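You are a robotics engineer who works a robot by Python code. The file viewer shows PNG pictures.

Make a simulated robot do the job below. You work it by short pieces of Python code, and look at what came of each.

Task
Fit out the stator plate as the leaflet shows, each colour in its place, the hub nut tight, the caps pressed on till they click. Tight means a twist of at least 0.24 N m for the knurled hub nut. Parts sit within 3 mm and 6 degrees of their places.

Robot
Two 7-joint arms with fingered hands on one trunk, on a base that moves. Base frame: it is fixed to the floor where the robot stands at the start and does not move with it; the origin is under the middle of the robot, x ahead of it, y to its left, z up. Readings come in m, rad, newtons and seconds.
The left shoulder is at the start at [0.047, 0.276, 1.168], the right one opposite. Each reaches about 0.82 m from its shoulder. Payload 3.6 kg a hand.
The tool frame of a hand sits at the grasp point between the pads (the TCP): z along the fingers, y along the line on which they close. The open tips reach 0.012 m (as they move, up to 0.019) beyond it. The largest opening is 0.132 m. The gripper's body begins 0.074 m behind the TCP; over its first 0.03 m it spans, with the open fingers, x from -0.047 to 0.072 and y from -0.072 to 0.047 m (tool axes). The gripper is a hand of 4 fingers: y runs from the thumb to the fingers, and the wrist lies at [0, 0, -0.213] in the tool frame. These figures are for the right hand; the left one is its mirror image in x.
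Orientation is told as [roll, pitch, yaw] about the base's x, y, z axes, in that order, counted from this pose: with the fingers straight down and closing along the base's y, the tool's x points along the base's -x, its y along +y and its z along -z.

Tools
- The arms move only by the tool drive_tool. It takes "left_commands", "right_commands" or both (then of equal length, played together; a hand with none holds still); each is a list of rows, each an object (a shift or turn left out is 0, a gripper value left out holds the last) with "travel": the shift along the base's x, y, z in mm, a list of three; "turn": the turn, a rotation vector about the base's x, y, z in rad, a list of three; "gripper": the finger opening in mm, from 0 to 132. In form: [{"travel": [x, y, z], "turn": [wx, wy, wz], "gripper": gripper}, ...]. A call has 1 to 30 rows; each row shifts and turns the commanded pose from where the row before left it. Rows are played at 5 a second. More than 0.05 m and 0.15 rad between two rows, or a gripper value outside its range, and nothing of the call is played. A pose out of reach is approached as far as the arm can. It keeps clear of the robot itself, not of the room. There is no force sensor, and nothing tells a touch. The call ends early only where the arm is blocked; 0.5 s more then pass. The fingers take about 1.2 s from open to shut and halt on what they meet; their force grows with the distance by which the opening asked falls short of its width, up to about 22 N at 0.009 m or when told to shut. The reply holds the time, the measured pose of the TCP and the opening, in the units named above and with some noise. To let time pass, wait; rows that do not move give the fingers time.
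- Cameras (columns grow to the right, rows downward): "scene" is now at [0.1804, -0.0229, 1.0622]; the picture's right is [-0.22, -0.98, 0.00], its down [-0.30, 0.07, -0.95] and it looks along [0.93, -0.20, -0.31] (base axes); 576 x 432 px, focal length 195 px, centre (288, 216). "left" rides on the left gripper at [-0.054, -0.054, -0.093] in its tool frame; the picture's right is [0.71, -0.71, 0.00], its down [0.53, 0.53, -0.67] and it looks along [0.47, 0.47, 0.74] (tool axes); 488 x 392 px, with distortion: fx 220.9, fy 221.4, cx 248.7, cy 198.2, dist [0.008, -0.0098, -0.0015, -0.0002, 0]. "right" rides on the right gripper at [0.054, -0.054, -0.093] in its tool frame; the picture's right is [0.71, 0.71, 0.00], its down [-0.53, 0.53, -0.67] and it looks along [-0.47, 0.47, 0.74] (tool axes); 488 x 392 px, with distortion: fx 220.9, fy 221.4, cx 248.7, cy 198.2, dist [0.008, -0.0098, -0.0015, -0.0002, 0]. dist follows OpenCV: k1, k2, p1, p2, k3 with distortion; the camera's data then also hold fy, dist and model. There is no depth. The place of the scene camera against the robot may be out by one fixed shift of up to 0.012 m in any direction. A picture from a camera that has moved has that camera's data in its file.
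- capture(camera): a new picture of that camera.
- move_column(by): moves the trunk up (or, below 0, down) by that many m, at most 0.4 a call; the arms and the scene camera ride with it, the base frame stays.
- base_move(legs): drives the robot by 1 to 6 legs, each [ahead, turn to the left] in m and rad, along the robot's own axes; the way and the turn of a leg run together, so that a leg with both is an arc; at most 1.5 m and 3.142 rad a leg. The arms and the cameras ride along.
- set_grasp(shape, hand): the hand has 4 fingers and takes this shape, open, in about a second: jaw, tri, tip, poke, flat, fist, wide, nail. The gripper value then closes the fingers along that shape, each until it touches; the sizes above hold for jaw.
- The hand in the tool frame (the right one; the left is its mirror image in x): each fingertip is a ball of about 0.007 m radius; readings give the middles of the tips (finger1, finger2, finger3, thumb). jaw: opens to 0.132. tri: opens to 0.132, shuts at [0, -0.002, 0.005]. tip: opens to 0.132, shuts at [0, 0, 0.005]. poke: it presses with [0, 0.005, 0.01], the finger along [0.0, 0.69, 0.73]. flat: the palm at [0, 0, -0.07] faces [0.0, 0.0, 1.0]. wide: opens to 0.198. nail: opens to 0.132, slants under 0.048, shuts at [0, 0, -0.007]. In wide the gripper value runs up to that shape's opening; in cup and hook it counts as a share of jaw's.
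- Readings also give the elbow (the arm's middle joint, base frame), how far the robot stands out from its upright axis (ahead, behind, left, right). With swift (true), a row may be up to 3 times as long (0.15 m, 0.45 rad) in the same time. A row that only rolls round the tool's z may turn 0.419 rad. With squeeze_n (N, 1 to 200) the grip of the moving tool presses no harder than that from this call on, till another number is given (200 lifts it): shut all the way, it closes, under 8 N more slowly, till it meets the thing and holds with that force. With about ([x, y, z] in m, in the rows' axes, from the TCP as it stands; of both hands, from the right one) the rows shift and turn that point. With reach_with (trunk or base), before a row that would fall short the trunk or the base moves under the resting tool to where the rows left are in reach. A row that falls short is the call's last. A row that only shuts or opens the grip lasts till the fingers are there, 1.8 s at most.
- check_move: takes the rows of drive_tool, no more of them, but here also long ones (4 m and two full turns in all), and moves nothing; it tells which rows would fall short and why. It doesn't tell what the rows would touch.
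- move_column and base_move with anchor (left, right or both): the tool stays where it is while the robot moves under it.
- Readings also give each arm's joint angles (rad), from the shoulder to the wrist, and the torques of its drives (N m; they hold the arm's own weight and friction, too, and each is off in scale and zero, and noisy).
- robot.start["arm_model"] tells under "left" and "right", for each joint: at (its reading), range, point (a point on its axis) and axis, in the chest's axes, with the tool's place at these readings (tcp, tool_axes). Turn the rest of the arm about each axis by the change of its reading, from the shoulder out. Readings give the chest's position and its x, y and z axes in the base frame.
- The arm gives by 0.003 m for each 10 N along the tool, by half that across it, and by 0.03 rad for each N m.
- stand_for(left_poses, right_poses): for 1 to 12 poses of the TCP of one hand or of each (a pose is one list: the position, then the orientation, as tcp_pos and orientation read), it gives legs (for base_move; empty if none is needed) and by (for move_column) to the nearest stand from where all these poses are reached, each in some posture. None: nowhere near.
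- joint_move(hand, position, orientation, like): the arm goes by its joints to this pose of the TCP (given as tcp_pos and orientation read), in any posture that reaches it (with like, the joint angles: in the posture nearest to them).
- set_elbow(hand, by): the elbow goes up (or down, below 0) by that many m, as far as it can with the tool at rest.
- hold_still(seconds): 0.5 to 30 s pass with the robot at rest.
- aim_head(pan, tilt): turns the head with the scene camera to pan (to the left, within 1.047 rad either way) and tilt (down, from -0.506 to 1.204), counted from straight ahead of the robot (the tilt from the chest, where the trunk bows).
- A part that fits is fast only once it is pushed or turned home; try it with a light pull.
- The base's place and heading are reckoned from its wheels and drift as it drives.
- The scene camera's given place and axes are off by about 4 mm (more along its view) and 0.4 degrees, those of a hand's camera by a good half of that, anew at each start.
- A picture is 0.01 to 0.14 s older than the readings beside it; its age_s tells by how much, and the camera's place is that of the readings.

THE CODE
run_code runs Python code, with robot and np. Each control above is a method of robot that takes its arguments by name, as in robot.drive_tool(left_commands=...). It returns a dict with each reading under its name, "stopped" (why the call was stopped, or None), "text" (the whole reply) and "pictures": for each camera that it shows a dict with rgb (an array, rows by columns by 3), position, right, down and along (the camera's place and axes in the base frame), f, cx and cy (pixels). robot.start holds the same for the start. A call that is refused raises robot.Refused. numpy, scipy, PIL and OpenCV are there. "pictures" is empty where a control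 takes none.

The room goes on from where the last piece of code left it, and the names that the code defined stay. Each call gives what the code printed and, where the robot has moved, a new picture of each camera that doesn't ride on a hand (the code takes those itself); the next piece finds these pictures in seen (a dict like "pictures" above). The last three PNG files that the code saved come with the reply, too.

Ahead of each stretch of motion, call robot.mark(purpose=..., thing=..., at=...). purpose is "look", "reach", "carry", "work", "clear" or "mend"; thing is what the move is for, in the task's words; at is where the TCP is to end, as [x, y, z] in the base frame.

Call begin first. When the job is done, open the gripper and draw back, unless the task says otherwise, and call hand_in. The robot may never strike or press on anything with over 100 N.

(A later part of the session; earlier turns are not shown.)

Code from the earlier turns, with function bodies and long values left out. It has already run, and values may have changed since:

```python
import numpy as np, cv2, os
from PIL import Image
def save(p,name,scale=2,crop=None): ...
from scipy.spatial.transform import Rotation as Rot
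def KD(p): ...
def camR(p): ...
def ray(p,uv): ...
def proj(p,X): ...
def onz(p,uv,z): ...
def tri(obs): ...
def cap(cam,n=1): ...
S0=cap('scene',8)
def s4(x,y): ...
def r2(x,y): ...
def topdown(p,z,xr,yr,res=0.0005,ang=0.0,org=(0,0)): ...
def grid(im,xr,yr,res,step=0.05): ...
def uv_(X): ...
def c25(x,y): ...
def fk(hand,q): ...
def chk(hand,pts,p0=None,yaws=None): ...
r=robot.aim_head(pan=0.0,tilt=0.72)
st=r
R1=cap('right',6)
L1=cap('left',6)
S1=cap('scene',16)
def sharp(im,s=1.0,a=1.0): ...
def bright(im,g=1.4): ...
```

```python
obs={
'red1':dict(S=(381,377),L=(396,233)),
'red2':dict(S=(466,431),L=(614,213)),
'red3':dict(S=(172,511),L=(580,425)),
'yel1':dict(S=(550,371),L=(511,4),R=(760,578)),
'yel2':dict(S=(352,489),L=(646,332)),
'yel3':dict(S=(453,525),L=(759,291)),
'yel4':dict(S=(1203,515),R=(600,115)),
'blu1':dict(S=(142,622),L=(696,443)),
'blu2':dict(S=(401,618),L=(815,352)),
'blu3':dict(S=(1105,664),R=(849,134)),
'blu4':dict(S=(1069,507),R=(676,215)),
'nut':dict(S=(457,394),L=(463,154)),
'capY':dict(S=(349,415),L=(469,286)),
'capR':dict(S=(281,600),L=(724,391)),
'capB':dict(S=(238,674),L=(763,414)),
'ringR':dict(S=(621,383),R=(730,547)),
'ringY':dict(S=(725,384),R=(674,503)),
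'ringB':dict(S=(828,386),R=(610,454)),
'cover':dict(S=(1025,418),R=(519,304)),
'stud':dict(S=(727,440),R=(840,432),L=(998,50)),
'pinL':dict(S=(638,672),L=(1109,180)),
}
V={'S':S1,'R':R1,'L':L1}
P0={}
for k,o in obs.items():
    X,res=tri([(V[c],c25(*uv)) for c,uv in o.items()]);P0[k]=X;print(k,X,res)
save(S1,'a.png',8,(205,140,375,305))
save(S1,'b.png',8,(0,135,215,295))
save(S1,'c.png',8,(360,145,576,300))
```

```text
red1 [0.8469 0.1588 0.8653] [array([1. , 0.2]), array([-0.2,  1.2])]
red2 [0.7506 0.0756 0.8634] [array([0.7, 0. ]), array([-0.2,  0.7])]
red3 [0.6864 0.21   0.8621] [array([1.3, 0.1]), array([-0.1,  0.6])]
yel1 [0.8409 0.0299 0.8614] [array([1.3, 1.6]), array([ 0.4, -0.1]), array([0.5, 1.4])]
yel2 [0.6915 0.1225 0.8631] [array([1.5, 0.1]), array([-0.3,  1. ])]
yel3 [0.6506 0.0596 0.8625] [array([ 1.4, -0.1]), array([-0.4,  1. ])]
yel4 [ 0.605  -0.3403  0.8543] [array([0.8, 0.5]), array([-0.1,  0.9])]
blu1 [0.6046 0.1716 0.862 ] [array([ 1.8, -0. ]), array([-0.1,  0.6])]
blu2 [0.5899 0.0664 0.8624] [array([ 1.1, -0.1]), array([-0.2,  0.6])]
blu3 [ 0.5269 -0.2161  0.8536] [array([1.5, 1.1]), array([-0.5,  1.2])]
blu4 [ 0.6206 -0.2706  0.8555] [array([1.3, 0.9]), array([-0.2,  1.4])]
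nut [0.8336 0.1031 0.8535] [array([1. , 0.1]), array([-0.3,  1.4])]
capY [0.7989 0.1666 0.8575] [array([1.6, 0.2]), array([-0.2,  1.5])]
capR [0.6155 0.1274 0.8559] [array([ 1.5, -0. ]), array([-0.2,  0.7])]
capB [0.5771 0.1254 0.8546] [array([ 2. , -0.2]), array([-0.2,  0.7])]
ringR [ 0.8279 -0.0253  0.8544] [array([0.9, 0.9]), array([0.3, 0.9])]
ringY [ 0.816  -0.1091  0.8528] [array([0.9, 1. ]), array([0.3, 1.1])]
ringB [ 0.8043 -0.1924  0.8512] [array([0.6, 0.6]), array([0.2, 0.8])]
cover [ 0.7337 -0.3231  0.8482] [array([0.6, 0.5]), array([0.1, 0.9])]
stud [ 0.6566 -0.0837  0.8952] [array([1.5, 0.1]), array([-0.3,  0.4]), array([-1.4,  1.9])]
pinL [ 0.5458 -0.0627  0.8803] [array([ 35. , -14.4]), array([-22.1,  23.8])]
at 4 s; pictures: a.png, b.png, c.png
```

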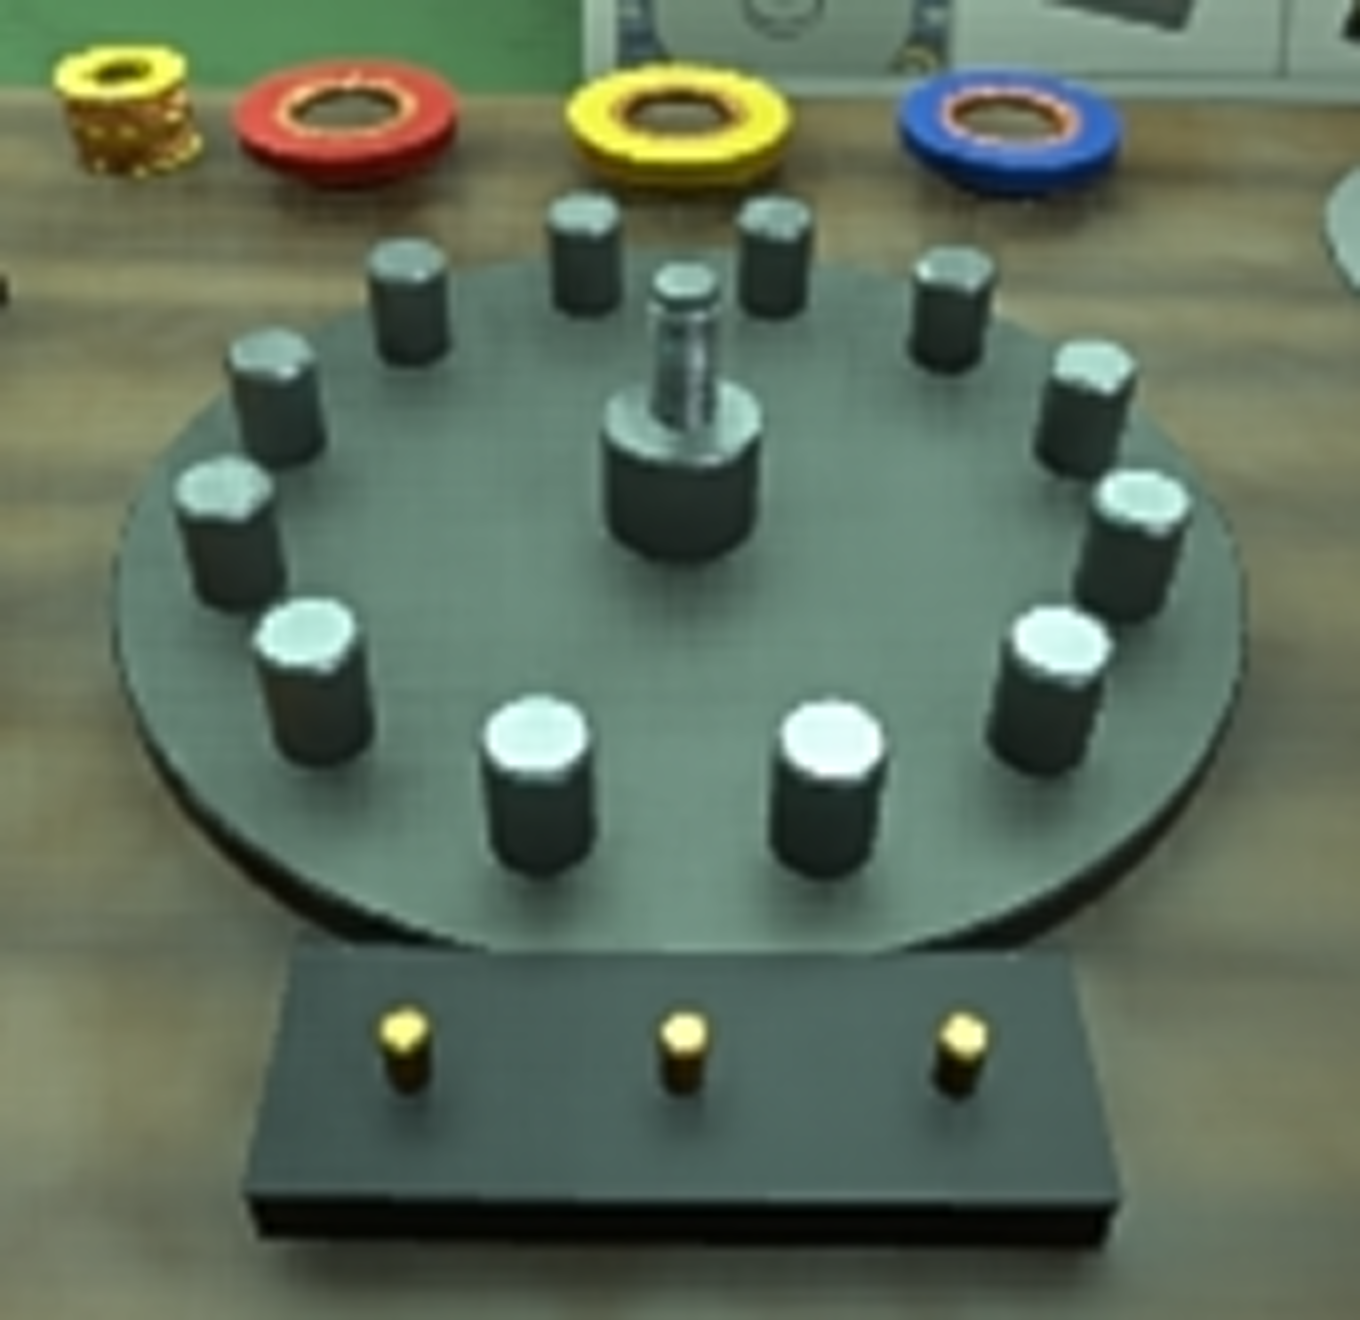

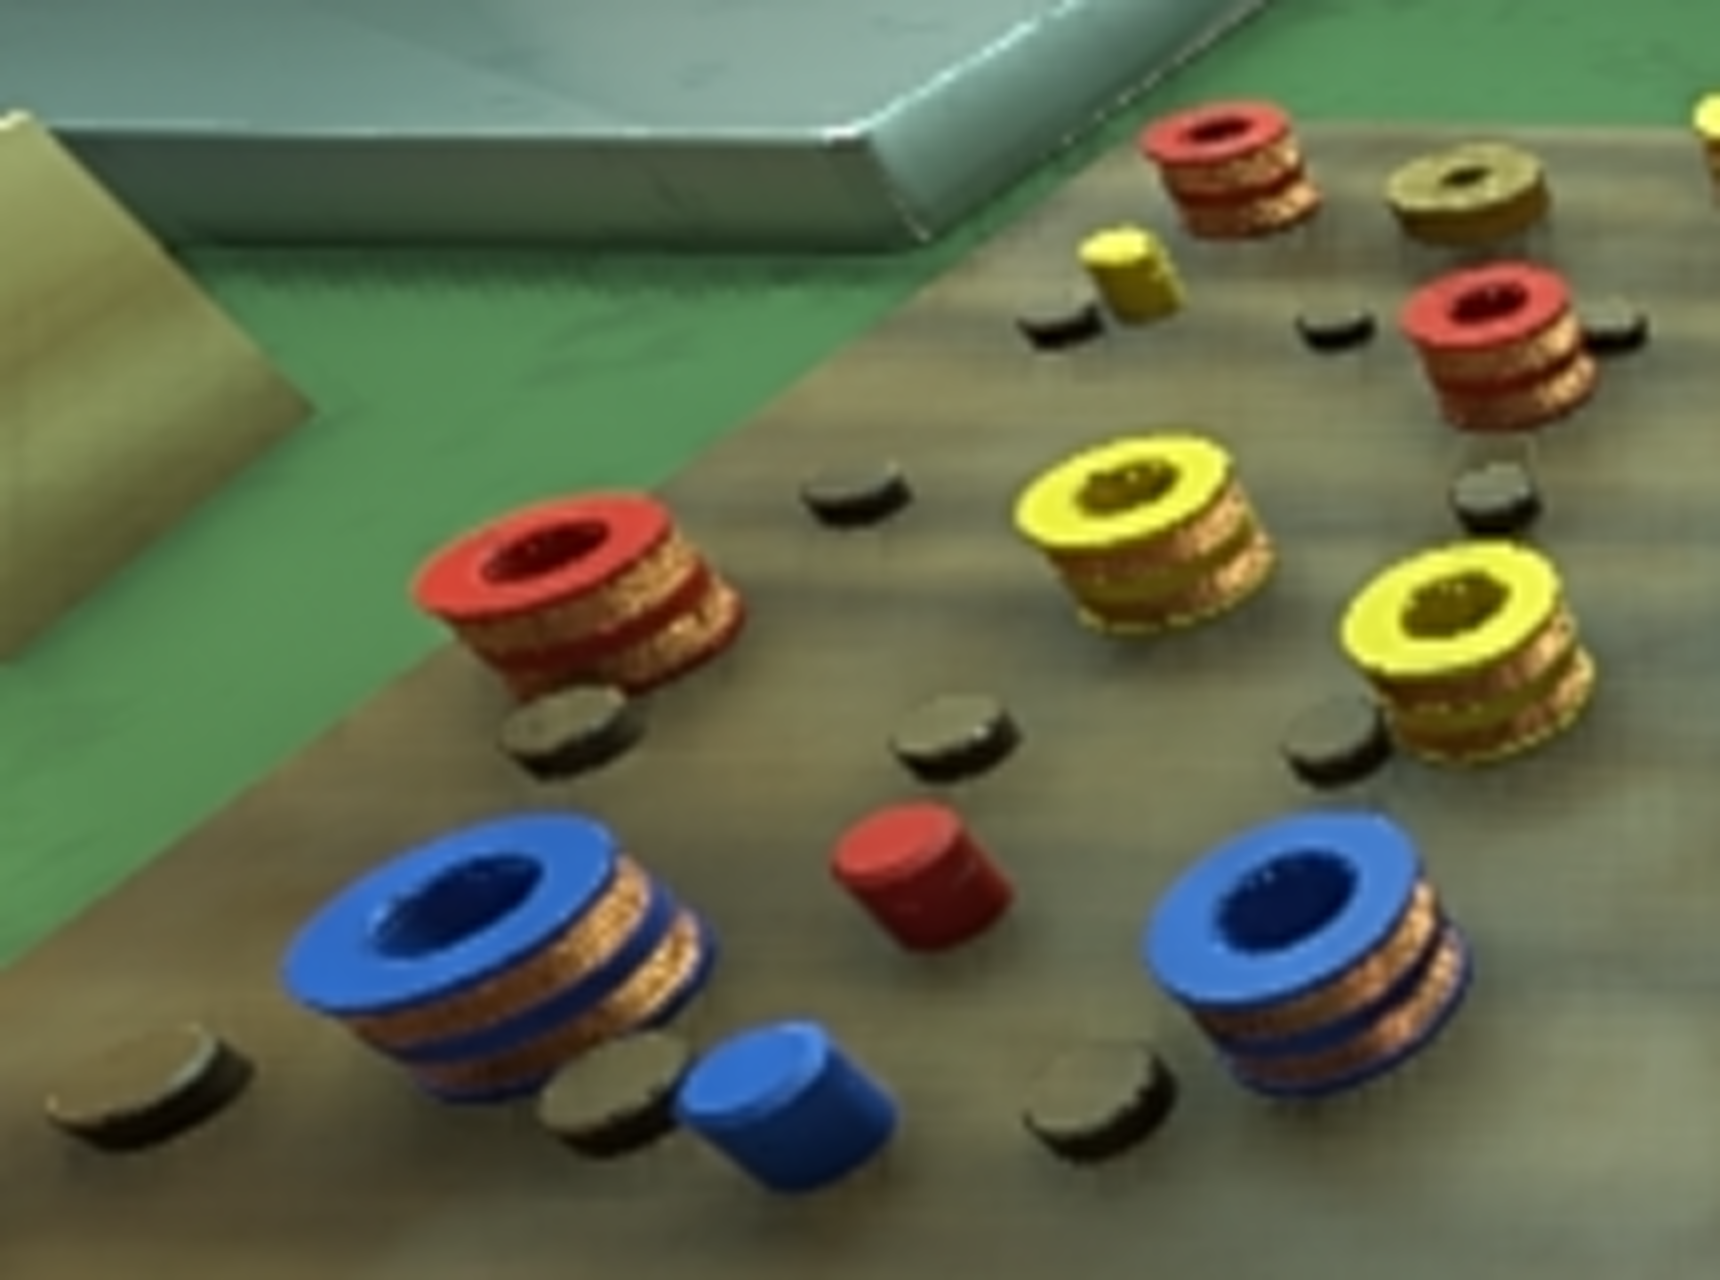

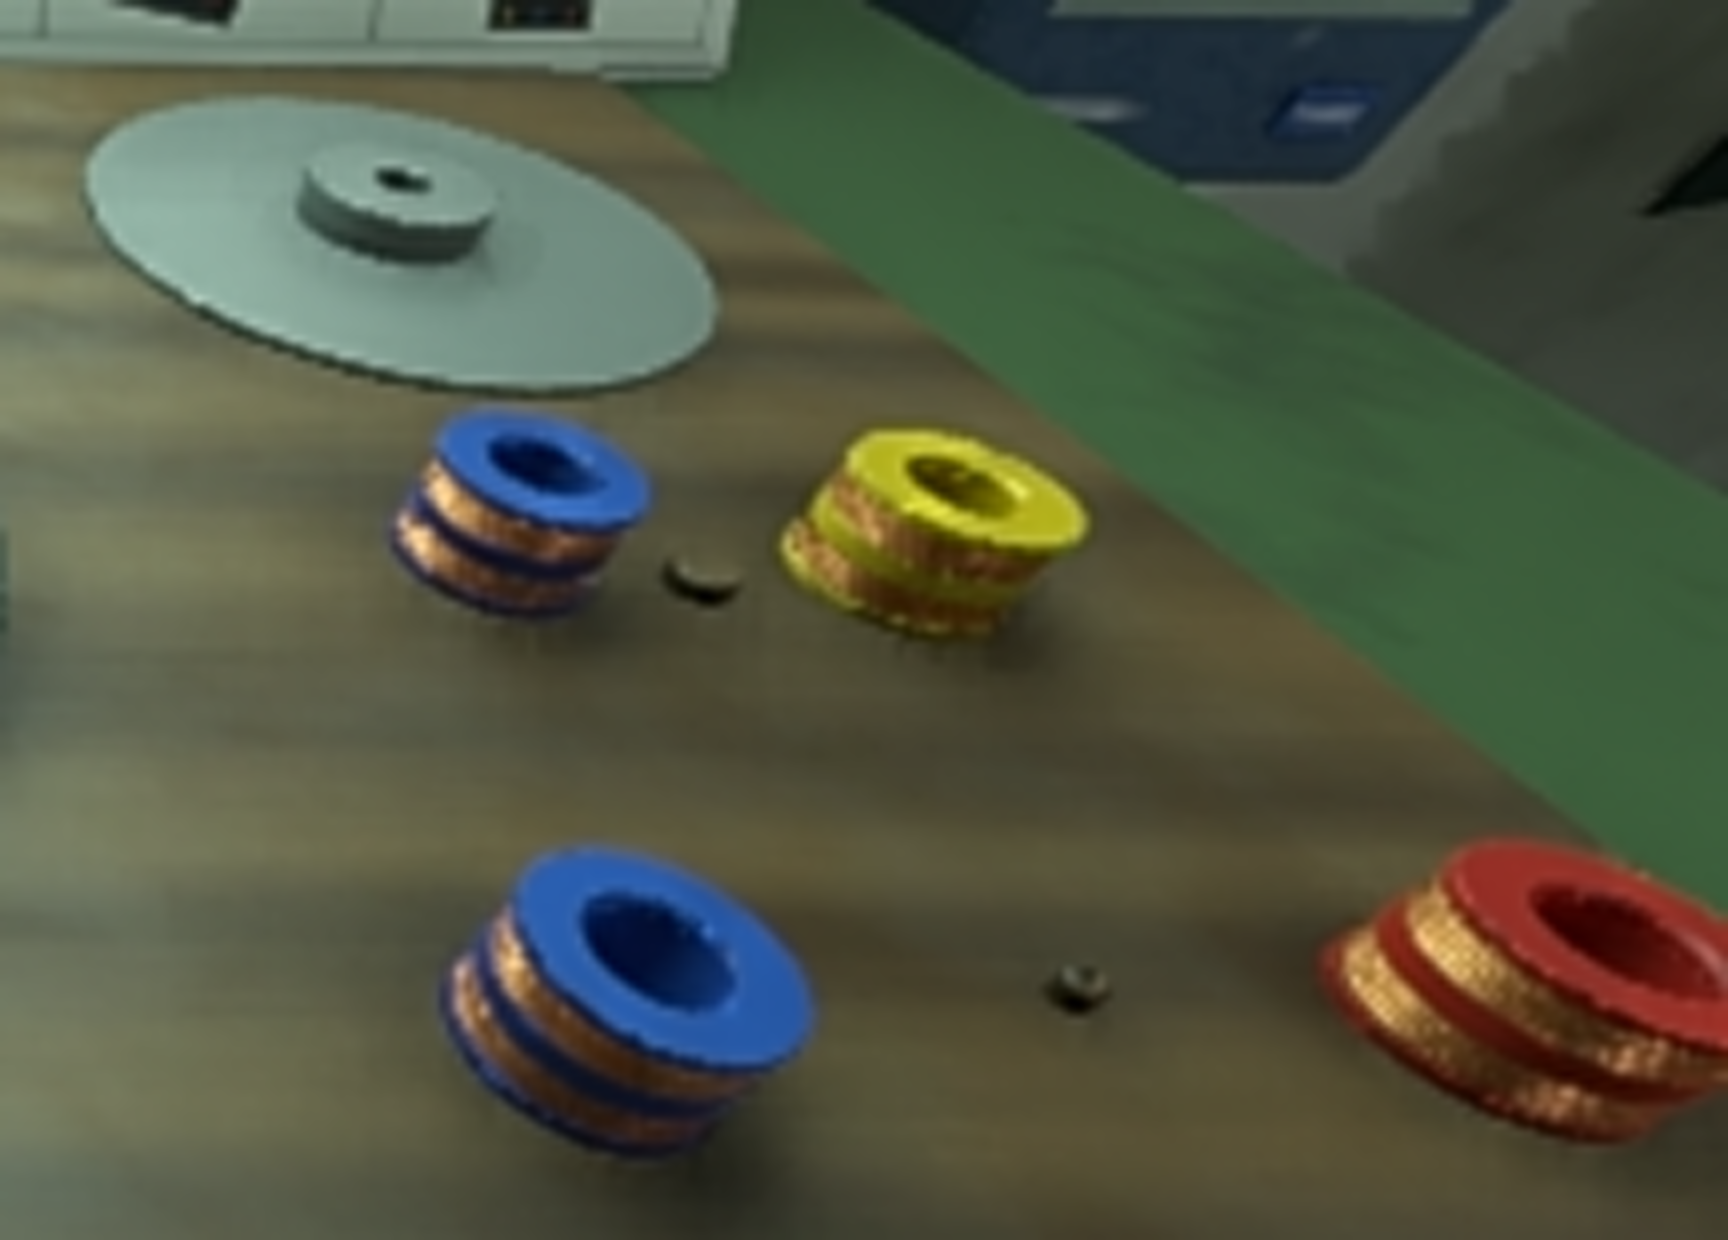

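```python
from scipy.optimize import least_squares
from scipy.ndimage import map_coordinates
def circ(c,r,th): return np.c_[c[0]+r*np.cos(th),c[1]+r*np.sin(th),np.full(len(th),c[2])]
def prep(p):
    if '_f' not in p:
        from scipy.ndimage import spline_filter
        f=p['rgb'].astype(np.float32)
        p['_f']=[spline_filter(f[...,i],3) for i in range(3)]
    return p['_f']
def samp(p,uv):
    F=prep(p);sh=uv.shape[:-1];u=uv.reshape(-1,2)
    return np.stack([map_coordinates(F[i],[u[:,1],u[:,0]],order=3,prefilter=False,mode='nearest') for i in range(3)],-1).reshape(*sh,3)
def edges(p,c,r,th,w):
    uv=proj(p,circ(c,r,th));uv2=proj(p,circ(c,r,th+1e-3));t=uv2-uv;t/=np.linalg.norm(t,axis=1)[:,None]
    n=np.c_[t[:,1],-t[:,0]];n*=np.sign(((uv-proj(p,np.array(c)))*n).sum(1))[:,None]
    s=np.arange(-w-0.6,w+0.61,0.1)
    I=samp(p,uv[:,None]+s[None,:,None]*n[:,None])
    g=np.linalg.norm(I[:,10:]-I[:,:-10],axis=2);ss=s[5:-5]
    gw=g*np.exp(-(ss/(1.3*w))**2)
    pk=(g[:,1:-1]>=g[:,:-2])&(g[:,1:-1]>=g[:,2:])
    sc=np.where(pk,gw[:,1:-1],0);k=sc.argmax(1)+1
    H,W=p['rgb'].shape[:2]
    ok=(sc.max(1)>4)&(uv[:,0]>2)&(uv[:,0]<W-3)&(uv[:,1]>2)&(uv[:,1]<H-3)
    return uv+ss[k][:,None]*n,n,g[np.arange(len(th)),k],ok
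def fitc(p,c,rs,ws=(3,2,1.5),fixr=False,th=None,N=60,rprior=0.0005):
    c=np.array(c,float);rs=np.atleast_1d(np.array(rs,float));r0=rs.copy()
    if th is None: th=np.linspace(0,2*np.pi,N,endpoint=False)
    for w in ws:
        E=[edges(p,c,r,th,w) for r in rs]
        def f(x):
            out=[]
            for j,(e,n,g,ok) in enumerate(E):
                d=((proj(p,circ([x[0],x[1],c[2]],x[2+j],th))-e)*n).sum(1)
                out.append((d*np.minimum(1,g/25))[ok])
            out.append((x[2:]-r0)/(1e-5 if fixr else rprior)*0.3)
            return np.concatenate(out)
        sol=least_squares(f,np.r_[c[:2],rs],loss='cauchy',f_scale=0.35,x_scale=0.001)
        c[:2]=sol.x[:2];rs=sol.x[2:]
    res=sol.fun[:-len(rs)]
    return c,rs,(np.mean(np.abs(res)<0.4)*len(res)/(len(th)*len(rs)) if len(res) else 0)
def draw(p,circles,crop=None,scale=4,col=(255,0,255)):
    im=p['rgb'];x0=y0=0
    if crop is not None: x0,y0=crop[:2];im=im[crop[1]:crop[3],crop[0]:crop[2]]
    im=cv2.resize(im,None,fx=scale,fy=scale,interpolation=cv2.INTER_CUBIC)
    th=np.linspace(0,2*np.pi,36,endpoint=False)
    for cc in circles:
        c,r=cc[:2];cl=cc[2] if len(cc)>2 else col
        if ((np.array(c)-p['position'])@p['along'])<0.02: continue
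        for u in proj(p,circ(c,r,th)):
            if np.abs(u).max()<3000: cv2.circle(im,(int(round((u[0]-x0+.5)*scale-.5)),int(round((u[1]-y0+.5)*scale-.5))),1,cl,-1)
    return im
def out(im,name): Image.fromarray(im).save(name)
for k in ['red1','red2','red3','yel2','yel3','yel4','blu1','blu2','blu3','blu4']:
    for cn in obs[k]:
        p=V[cn];c0=onz(p,c25(*obs[k][cn]),P0[k][2])
        print(k,cn,*fitc(p,c0,[0.0165,0.008],ws=(2,1.5,1.2),rprior=0.003))
for k in ['ringR','ringY','ringB']:
    for cn in obs[k]:
        p=V[cn];c0=onz(p,c25(*obs[k][cn]),P0[k][2])
        print(k,cn,*fitc(p,c0,[0.028,0.014],ws=(2,1.5,1.2),rprior=0.003))
def s8(x,y,x0=205,y0=140): return (x0+(x+.5)/8-.5,y0+(y+.5)/8-.5)
pp=[(536,735),(832,740),(1060,640),(1142,499),(1093,366),(954,267),(775,217),(584,213),(407,260),(272,354),(224,488),(306,633)]
for z in (0.862,):
    Q=np.array([fitc(S1,onz(S1,s8(*q),z),[0.007],ws=(1.5,1.2),rprior=0.003)[0] for q in pp]);c=Q.mean(0);print(c,np.linalg.norm(Q-c,axis=1),np.degrees(np.arctan2(*(Q-c)[:,1::-1].T)))
    print([fitc(S1,onz(S1,s8(*q),z),[0.007],ws=(1.5,1.2),rprior=0.003)[1][0] for q in pp])
save(L1,'a.png',7,(280,0,488,110));save(R1,'b.png',7,(160,65,370,245));save(L1,'c.png',7,(125,0,350,200))
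```

```text
red1 S [0.8468 0.1619 0.8653] [0.0162 0.0079] 0.8416666666666667
red1 L [0.8475 0.1589 0.8653] [0.0157 0.0081] 0.925
red2 S [0.7499 0.0779 0.8634] [0.0158 0.0083] 0.8416666666666667
red2 L [0.7503 0.0749 0.8634] [0.0159 0.0083] 0.8666666666666667
red3 S [0.6889 0.2142 0.8621] [0.016  0.0083] 0.8666666666666667
red3 L [0.686  0.2092 0.8621] [0.0162 0.0078] 0.9166666666666666
yel2 S [0.6916 0.1247 0.8631] [0.0161 0.0082] 0.8916666666666667
yel2 L [0.6916 0.1221 0.8631] [0.0161 0.0081] 0.9416666666666667
yel3 S [0.6498 0.0608 0.8625] [0.016  0.0083] 0.8916666666666667
yel3 L [0.6497 0.0583 0.8625] [0.0162 0.0083] 0.9
yel4 S [ 0.6072 -0.3397  0.8543] [0.0164 0.0081] 0.75
yel4 R [ 0.6046 -0.3403  0.8543] [0.0164 0.0082] 0.9666666666666667
blu1 S [0.6062 0.1742 0.862 ] [0.0161 0.0085] 0.7333333333333333
blu1 L [0.6047 0.1708 0.862 ] [0.0164 0.0081] 0.85
blu2 S [0.5897 0.0673 0.8624] [0.0158 0.0084] 0.8666666666666667
blu2 L [0.5895 0.0649 0.8624] [0.0161 0.0084] 0.8583333333333333
blu3 S [ 0.5305 -0.2174  0.8536] [0.0164 0.0086] 0.8
blu3 R [ 0.5262 -0.2164  0.8536] [0.0165 0.0082] 0.875
blu4 S [ 0.6225 -0.2697  0.8555] [0.0162 0.008 ] 0.8166666666666667
blu4 R [ 0.6195 -0.2711  0.8555] [0.0161 0.0082] 1.0
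ringR S [ 0.8325 -0.0231  0.8544] [0.0288 0.0136] 0.825
ringR R [ 0.8272 -0.0278  0.8544] [0.0281 0.0133] 0.9583333333333334
ringY S [ 0.8199 -0.107   0.8528] [0.0285 0.0145] 0.8666666666666667
ringY R [ 0.815  -0.1103  0.8528] [0.0284 0.0144] 1.0
ringB S [ 0.8072 -0.1915  0.8512] [0.0282 0.0141] 0.8833333333333333
ringB R [ 0.8034 -0.1931  0.8512] [0.0283 0.0141] 1.0
[ 0.6689 -0.0828  0.862 ] [0.0811 0.082  0.0819 0.0811 0.0804 0.0798 0.081  0.0823 0.0816 0.0816 0.0803 0.0807] [ 155.9666 -174.2246 -144.5847 -115.1035  -85.2076  -54.4788  -23.8012    5.4883   34.8482   64.5187   95.3042  125.4836]
[np.float64(0.007242142267320903), np.float64(0.007276078429970305), np.float64(0.00728202395382215), np.float64(0.007355364065292625), np.float64(0.007218208352435207), np.float64(0.007973262758418068), np.float64(0.007958233817065482), np.float64(0.007746852862823203), np.float64(0.00799387497143289), np.float64(0.0074592363840197155), np.float64(0.007964360934675155), np.float64(0.007420103457638537)]
at 4 s; pictures: a.png, b.png, c.png
```

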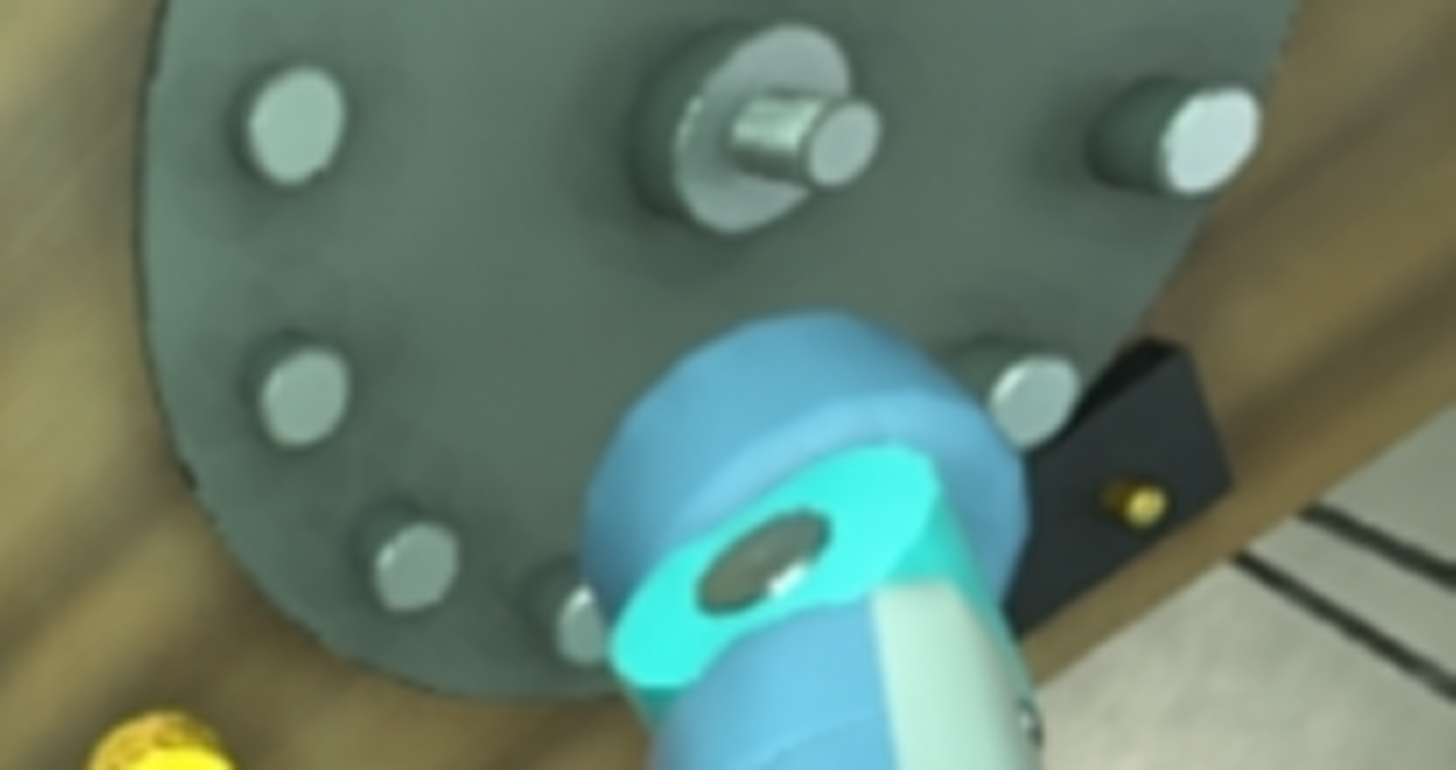

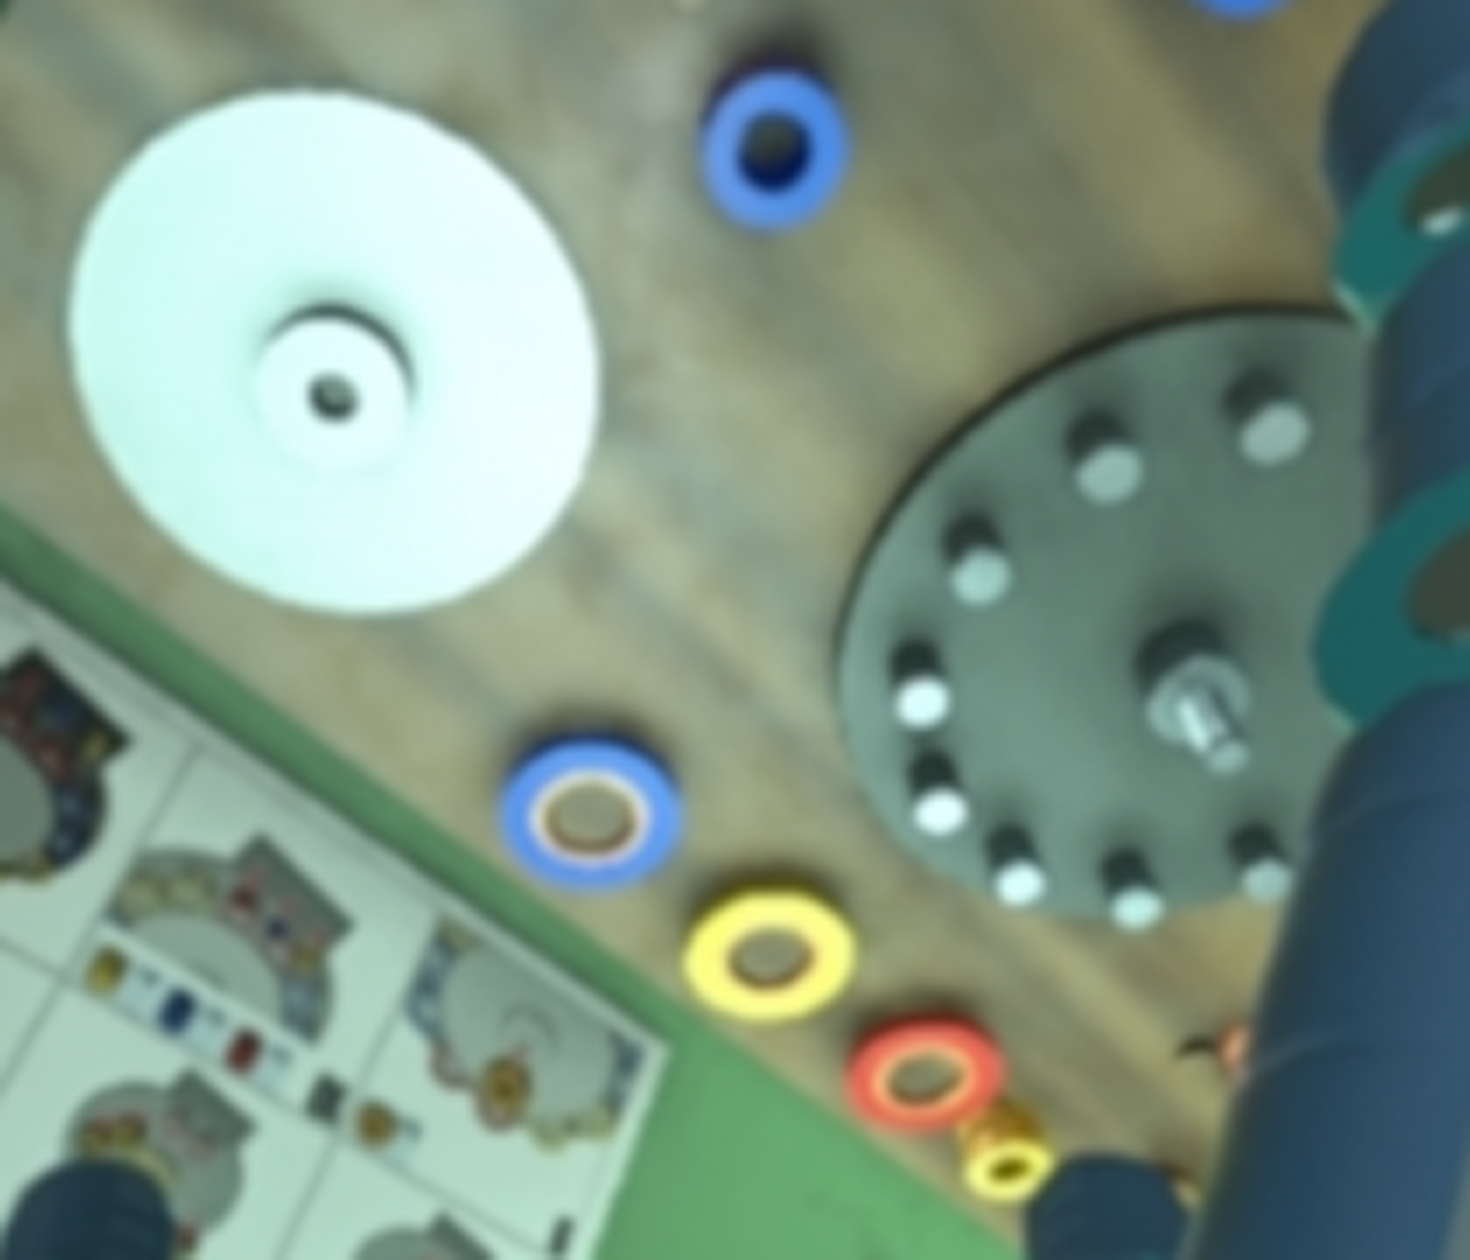

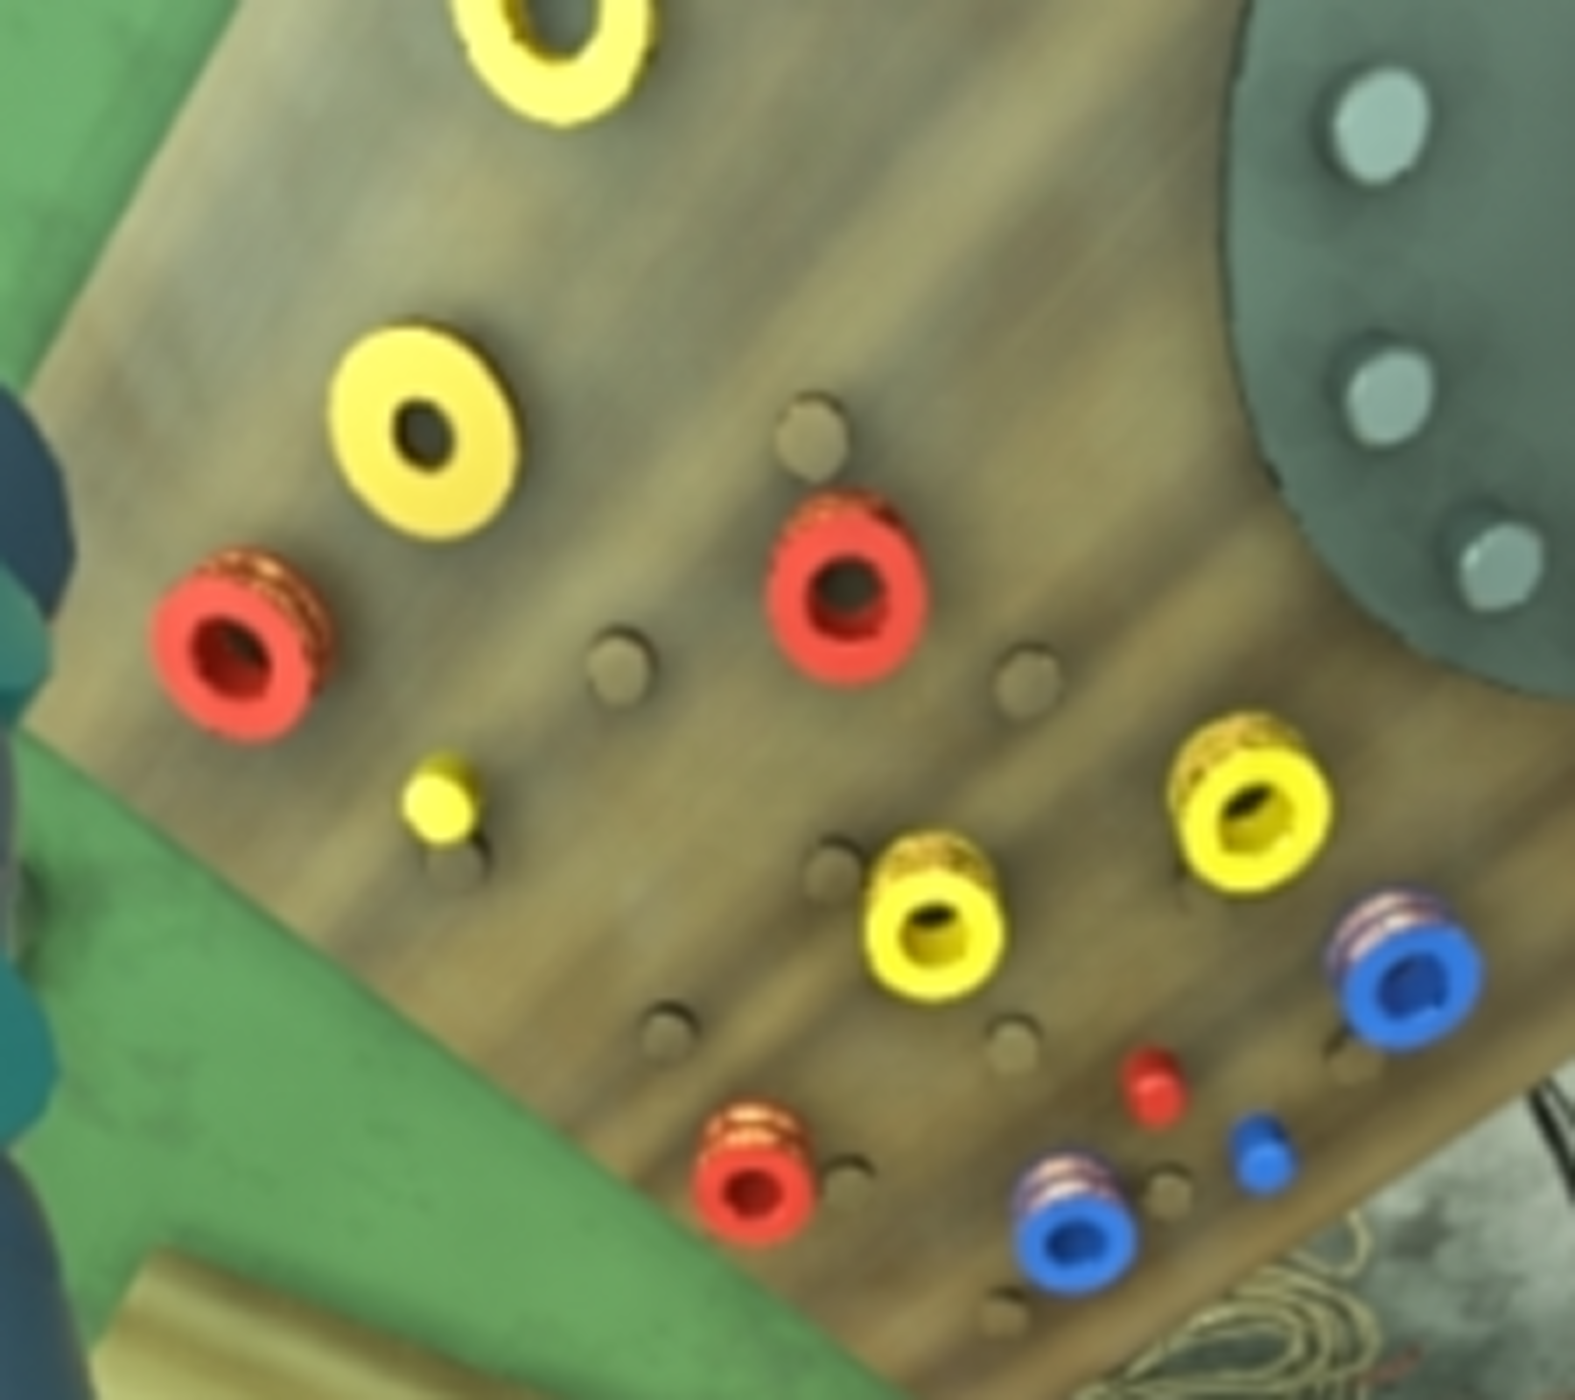

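```python
G=dict(px=0.657,py=-0.0837,pR=0.079,pa=np.radians(-9.6),zpost=0.868,zhub=0.868,zstud=0.895,zpin=0.86,upin=-0.113,dpin=0.035,zcoil=0.860,zring=0.852,zcap=0.855,znut=0.852,zcov=0.85,zplate=0.845,zpeg=0.84)
for k in P0:
    if k not in('stud','pinL'): G[k+'x'],G[k+'y']=P0[k][:2]
G['red4x'],G['red4y']=0.517,-0.341
COILS=[c+str(i) for c in('red','yel','blu') for i in (1,2,3,4)]
RINGS=['ringB','ringR','ringY'];CAPS=['capR','capB','capY']
def feat(n,G):
    if n.startswith('post'):
        a=G['pa']+np.radians(15+30*int(n[4:]));return np.array([G['px']+G['pR']*np.cos(a),G['py']+G['pR']*np.sin(a),G['zpost']])
    if n in('hub','stud','plate'): return np.array([G['px'],G['py'],G['z'+n]])
    if n.startswith('pin'):
        v={'L':1,'M':0,'R':-1}[n[3]]*G['dpin'];u=G['upin'];c,s=np.cos(G['pa']),np.sin(G['pa'])
        return np.array([G['px']+c*u-s*v,G['py']+s*u+c*v,G['zpin']])
    z='zcoil' if n in COILS else 'zring' if n in RINGS else 'zcap' if n in CAPS else 'znut' if n=='nut' else 'zcov' if n=='cover' else 'zpeg'
    return np.array([G[n+'x'],G[n+'y'],G[z]])
def rad(n):
    if n.startswith('post'): return [0.0069]
    if n.startswith('pin'): return [0.003]
    if n in COILS: return [0.016,0.008]
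    if n in RINGS: return [0.028,0.014]
    if n in CAPS: return [0.007]
    if n.startswith('peg'): return [0.007]
    return {'hub':[0.013],'stud':[0.005],'nut':[0.018,0.006],'cover':[0.019,0.006],'plate':[0.097]}[n]
CAM={c:np.zeros(8) for c in('scene','left','right')}
def corr(p,cam=None,x=None,e=None):
    cam=cam or p['cam'];x=CAM[cam] if x is None else x
    R=camR(p);q=dict(p);pos=p['position']+R@x[:3];R=R@Rot.from_rotvec(x[3:6]).as_matrix()
    if e is not None:
        pos=pos+e[:3];R=Rot.from_rotvec(e[3:]).as_matrix()@R
    q['position']=pos;q['right'],q['down'],q['along']=R.T;q['cx']=p['cx']+x[6];q['cy']=p['cy']+x[7]
    return q
VIEWS=[]
def addview(p,cam):
    p['cam']=cam;prep(p);p['obs']={};p['e']=np.zeros(6);VIEWS.append(p);return p
addview(S1,'scene');addview(L1,'left');addview(R1,'right')
def meas(p,n,uv,ws=(1.5,1.2)):
    q=corr(p);c,rs,sc=fitc(q,onz(q,uv,feat(n,G)[2]),rad(n),ws=ws);p['obs'][n]=proj(q,c);return rs,sc
for k,o in obs.items():
    if k=='pinL':continue
    for cn,uv in o.items():
        if k=='yel1' and cn=='L': continue
        meas(V[cn],k,c25(*uv))
for i,q in zip([5,6,7,8,9,10,11,0,1,2,3,4],pp): meas(S1,'post%d'%i,s8(*q))
for n,q in [('pinL',(404,1030)),('pinM',(684,1033)),('pinR',(963,1035)),('hub',(682,418))]: meas(S1,n,s8(*q))
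def s7(x,y,x0,y0): return (x0+(x+.5)/7-.5,y0+(y+.5)/7-.5)
for n,q in [('post0',(295,125)),('post1',(305,398)),('post2',(415,565)),('post5',(1036,402)),('post6',(1210,140)),('pinM',(1145,506)),('hub',(762,128))]: meas(L1,n,s7(*q,280,0))
for n,q in [('post7',(1275,431)),('post8',(1108,472)),('post9',(981,576)),('post10',(923,701)),('post11',(940,810)),('post0',(1020,884)),('post1',(1135,905))]: meas(R1,n,s7(*q,160,65))
for n in S1['obs']:
    o=[(v,v['obs'][n]) for v in VIEWS if n in v['obs']]
    if len(o)>1 and n[:3] in('pos','pin','hub','stu'): print(n,*tri(o))
```

```text
stud [ 0.6568 -0.084   0.8966] [array([2.1, 0.2]), array([-1.9,  1.1]), array([0.4, 0.5])]
post5 [ 0.584  -0.0698  0.8797] [array([19.1, -6.6]), array([-16.2,  15.5])]
post6 [ 0.5925 -0.1117  0.8644] [array([16.5, -6.7]), array([-19.1,  15.6])]
post7 [ 0.5957 -0.1288  0.866 ] [array([1.2, 1.2]), array([-0.1,  1.2])]
post8 [ 0.6273 -0.1541  0.8658] [array([1.1, 1.1]), array([-0. ,  1.2])]
post9 [ 0.6672 -0.1603  0.8661] [array([0.8, 0.8]), array([0.1, 0.9])]
post10 [ 0.7053 -0.1455  0.8662] [array([0.7, 0.8]), array([0.1, 0.9])]
post11 [ 0.7305 -0.114   0.8668] [array([0.8, 0.9]), array([0.2, 0.9])]
post0 [ 0.7293 -0.0619  0.8672] [array([-6.5,  3.7]), array([  9.4, -26.5]), array([6.5, 1.5])]
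post1 [ 0.706  -0.0311  0.8764] [array([-3.8,  1.3]), array([  3.2, -22. ]), array([8.6, 0.5])]
post2 [ 0.6589 -0.011   0.8889] [array([-3.3,  0.4]), array([ 2.2, -3. ])]
pinM [ 0.5431 -0.0797  0.8684] [array([18.2, -6.5]), array([-13.8,  11.6])]
hub [ 0.6573 -0.0832  0.8712] [array([ 1.4, -0.4]), array([-1.7,  1.7])]
at 4 s; pictures: none, as the robot has not moved
```

```python
G['zpost']=0.867;G['zhub']=0.871;G['zstud']=0.896
for n in list(L1['obs']):
    if n[:3] in('pos','pin'): del L1['obs'][n]
for q in [(295,125),(305,398),(415,565),(1036,402),(1210,140),(1145,506)]:
    uv=np.array(s7(*q,280,0));names=['post%d'%i for i in range(12)]+['pinL','pinM','pinR']
    d=[np.linalg.norm(proj(L1,feat(n,G))-uv) for n in names];n=names[int(np.argmin(d))];print(n,min(d));meas(L1,n,uv)
SIG={'scene':np.array([.007,.007,.008,.006,.006,.006,.5,.5]),'left':np.array([.002,.002,.002,.004,.004,.004,.5,.5])};SIG['right']=SIG['left']
def ba(verbose=True,views=None,esig=(0.0002,0.0007)):
    views=VIEWS if views is None else views
    keys=list(G);g0=np.array([G[k] for k in keys]);cams=list(CAM);nk=len(keys);nv=len(views)
    x0=np.r_[g0,np.concatenate([CAM[c] for c in cams]),np.concatenate([v['e'] for v in views])]
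    es=np.array([esig[0]]*3+[esig[1]]*3)
    names=[list(v['obs']) for v in views];UV=[np.array([v['obs'][n] for n in nn]) for v,nn in zip(views,names)]
    alln=sorted(set(sum(names,[])))
    def f(x):
        g=dict(zip(keys,x[:nk]));cx={c:x[nk+8*i:nk+8*i+8] for i,c in enumerate(cams)};E=x[nk+24:].reshape(-1,6)
        F={n:feat(n,g) for n in alln};o=[]
        for v,nn,uv,e in zip(views,names,UV,E):
            if not nn: continue
            r=(proj(corr(v,x=cx[v['cam']],e=e),np.array([F[n] for n in nn]))-uv).ravel()/0.25
            o.append(np.sign(r)*np.sqrt(2*2.25*np.log1p(r*r/(2*2.25))))
        o+= [cx[c]/SIG[c] for c in cams]+[(E/es).ravel(),(x[:nk]-g0)/0.05]
        o+= [np.atleast_1d(fn(g,cx)) for fn in EXTRA]
        return np.concatenate(o)
    xs=np.r_[np.full(nk,.001),np.concatenate([SIG[c] for c in cams]),np.tile(es,nv)]
    sol=least_squares(f,x0,x_scale=xs,max_nfev=25,method='lm' if False else 'trf');x=sol.x
    G.update(zip(keys,map(float,x[:nk])))
    for i,c in enumerate(cams): CAM[c]=x[nk+8*i:nk+8*i+8].copy()
    for v,e in zip(views,x[nk+24:].reshape(-1,6)): v['e']=e.copy()
    if verbose:
        cov=np.linalg.pinv(sol.jac.T@sol.jac);sd=np.sqrt(np.diag(cov))
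        for i,c in enumerate(cams): print(c,CAM[c][:6]*1000,CAM[c][6:],'sd',np.round(sd[nk+8*i:nk+8*i+6]*1000,1))
        print({k:(round(G[k],4),round(s*1000,1)) for k,s in zip(keys,sd) if k[-1] not in'xy' or k in('px','py')})
        for j,(v,nn,uv) in enumerate(zip(views,names,UV)):
            if not nn: continue
            r=np.linalg.norm(proj(corr(v,e=v['e']),np.array([feat(n,G) for n in nn]))-uv,axis=1)
            print(j,v['cam'],len(nn),'med %.2f'%np.median(r),np.round(v['e']*1000,1),{n:round(a,1) for n,a in zip(nn,r) if a>0.8})
EXTRA=[]
ba()
```

```text
post1 1.9476882709798187
post2 1.9647674472962315
post3 2.1323391730914976
post6 3.576450221064074
post7 3.4893736350247475
pinR 2.2496827002473894
scene [  0.7754  -0.9149  -2.9083  -4.01     6.2331 -11.0766] [-0.1733 -0.4629] sd [1.8 2.6 1.7 2.3 2.5 1.9]
left [-0.0405 -1.5478  1.1446 -4.8507 -1.5936 -4.563 ] [-0.3155 -0.2818] sd [1.9 1.6 1.6 2.8 2.8 2.5]
right [ 0.3294  1.1888 -1.2261  0.1593 -0.0291  4.1278] [ 0.0364 -0.1709] sd [1.7 1.7 1.8 2.8 3.  2.9]
{'px': (0.6577, np.float64(1.6)), 'py': (-0.0836, np.float64(1.7)), 'pR': (0.0782, np.float64(0.5)), 'pa': (-0.1583, np.float64(2.7)), 'zpost': (0.8689, np.float64(2.9)), 'zhub': (0.8697, np.float64(2.9)), 'zstud': (0.8967, np.float64(2.7)), 'zpin': (0.8594, np.float64(3.0)), 'upin': (-0.1161, np.float64(0.8)), 'dpin': (0.0341, np.float64(0.3)), 'zcoil': (0.8602, np.float64(2.9)), 'zring': (0.8533, np.float64(3.0)), 'zcap': (0.8541, np.float64(3.0)), 'znut': (0.8513, np.float64(3.0)), 'zcov': (0.8522, np.float64(3.0)), 'zplate': (0.845, np.float64(50.0)), 'zpeg': (0.84, np.float64(50.0))}
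0 scene 36 med 0.09 [-0.  -0.   0.  -0.2  0.1  0. ] {}
1 left 19 med 0.13 [ 0.  -0.  -0.   0.2 -0.   0.1] {}
2 right 16 med 0.09 [-0.   0.   0.   0.1  0.1 -0.1] {}
at 4 s; pictures: none, as the robot has not moved
```

```python
def zat(p,uv,c,r):
    # height of the point on the near side of a vertical cylinder seen at uv
    d=ray(p,uv);o=p['position'];a=d[:2]@d[:2];b=2*d[:2]@(o[:2]-c[:2]);cc=((o[:2]-c[:2])**2).sum()-r*r
    D=b*b-4*a*cc
    t=(-b-np.sqrt(max(D,0)))/(2*a);return (o+t*d)[2]
q=corr(S1,e=S1['e'])
print('post bottom',zat(q,s8(540,873),feat('post5',G),0.007),zat(q,s8(825,877),feat('post6',G),0.007),zat(q,s8(586,315),feat('post0',G),0.007),'hub',zat(q,s8(680,561),feat('hub',G),0.013))
print('pin bottom',zat(q,s8(683,1093),feat('pinM',G),0.003))
print('coil bottom',zat(q,s8(1330,1088,0,135),feat('blu2',G),0.016),zat(q,s8(600,1150,360,145),feat('blu3',G),0.016),zat(q,s8(1490,765,0,135),feat('yel3',G),0.016))
print('cap bottom',zat(q,s8(950,945,0,135),feat('capR',G),0.007),zat(q,s8(830,1185,0,135),feat('capB',G),0.007))
print('nut bottom',zat(q,s8(1490,240,0,135),feat('nut',G),0.018))
for r_ in (0.028,0.024,0.02): print('ring',r_,[zat(q,s8(680,y),feat('ringY',G),r_) for y in (160,175,190)])
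print('cover boss bottom',zat(q,s8(385,258,360,145),feat('cover',G),0.019))
for z in (0.843,0.846,0.849): print('plate',fitc(q,[G['px'],G['py'],z],[0.098],ws=(3,2,1.2),rprior=0.01))
for z in (0.84,0.843,0.846): print('cover',fitc(corr(R1),[G['coverx'],G['covery'],z],[0.065],ws=(3,2,1.2),rprior=0.01),fitc(q,[G['coverx'],G['covery'],z],[0.065],ws=(3,2,1.2),rprior=0.01))
print('leaflet BL',onz(q,c25(694,380),0.82),tri([(q,c25(694,380)),(corr(R1),s7(672,1045,160,65))]))
print('leaflet p4 ring',tri([(q,c25(1105,118)),(corr(R1),c25(94,569))]))
print('leaflet p1',tri([(q,c25(762,117)),(corr(R1),c25(503,729))]))
print('leaflet p11',tri([(q,c25(971,311)),(corr(R1),c25(386,448))]))
save(S1,'a.png',16,(230,140,350,175))
save(S0,'b.png',16,(228,205,312,228))
save(S0,'c.png',14,(135,222,230,272))
```

```text
post bottom 0.8477166144001351 0.8475154633889588 0.8484746278840508 hub 0.8479981200629716
pin bottom 0.8505961010451029
coil bottom 0.8396119749222124 0.8391383057619487 0.8388429460465978
cap bottom 0.8377649080450293 0.8378861491147542
nut bottom 0.842088377070964
ring 0.028 [np.float64(0.8536208197494027), np.float64(0.8497037428894826), np.float64(0.8457325930617626)]
ring 0.024 [np.float64(0.8517100065417457), np.float64(0.8477488034638749), np.float64(0.8437328929055383)]
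ring 0.02 [np.float64(0.8497988562633814), np.float64(0.8457934454776317), np.float64(0.8417326806915136)]
cover boss bottom 0.8419412743620476
plate (array([ 0.6639, -0.0847,  0.843 ]), array([0.1023]), np.float64(0.7))
plate (array([ 0.6602, -0.084 ,  0.846 ]), array([0.1006]), np.float64(0.7333333333333333))
plate (array([ 0.6564, -0.0833,  0.849 ]), array([0.0989]), np.float64(0.75))
cover (array([ 0.732 , -0.3237,  0.84  ]), array([0.0683]), np.float64(1.0)) (array([ 0.7332, -0.3259,  0.84  ]), array([0.0686]), np.float64(1.0))
cover (array([ 0.7307, -0.3239,  0.843 ]), array([0.0678]), np.float64(1.0)) (array([ 0.7284, -0.3213,  0.843 ]), array([0.0674]), np.float64(1.0))
cover (array([ 0.7294, -0.3242,  0.846 ]), array([0.0673]), np.float64(1.0)) (array([ 0.7236, -0.3167,  0.846 ]), array([0.0663]), np.float64(1.0))
leaflet BL [ 0.9051 -0.0934  0.82  ] (array([ 0.8922, -0.0922,  0.8253]), [array([0.1, 0.1]), array([0. , 0.1])])
leaflet p4 ring (array([ 0.9478, -0.468 ,  1.0215]), [array([-0.1, -0.1]), array([-0.1, -0.2])])
leaflet p1 (array([ 0.9956, -0.1687,  1.0183]), [array([-0.1, -0.1]), array([-0. , -0.1])])
leaflet p11 (array([ 0.8838, -0.356 ,  0.8828]), [array([-0.1, -0.1]), array([-0. , -0.1])])
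at 4 s; pictures: a.png, b.png, c.png
```

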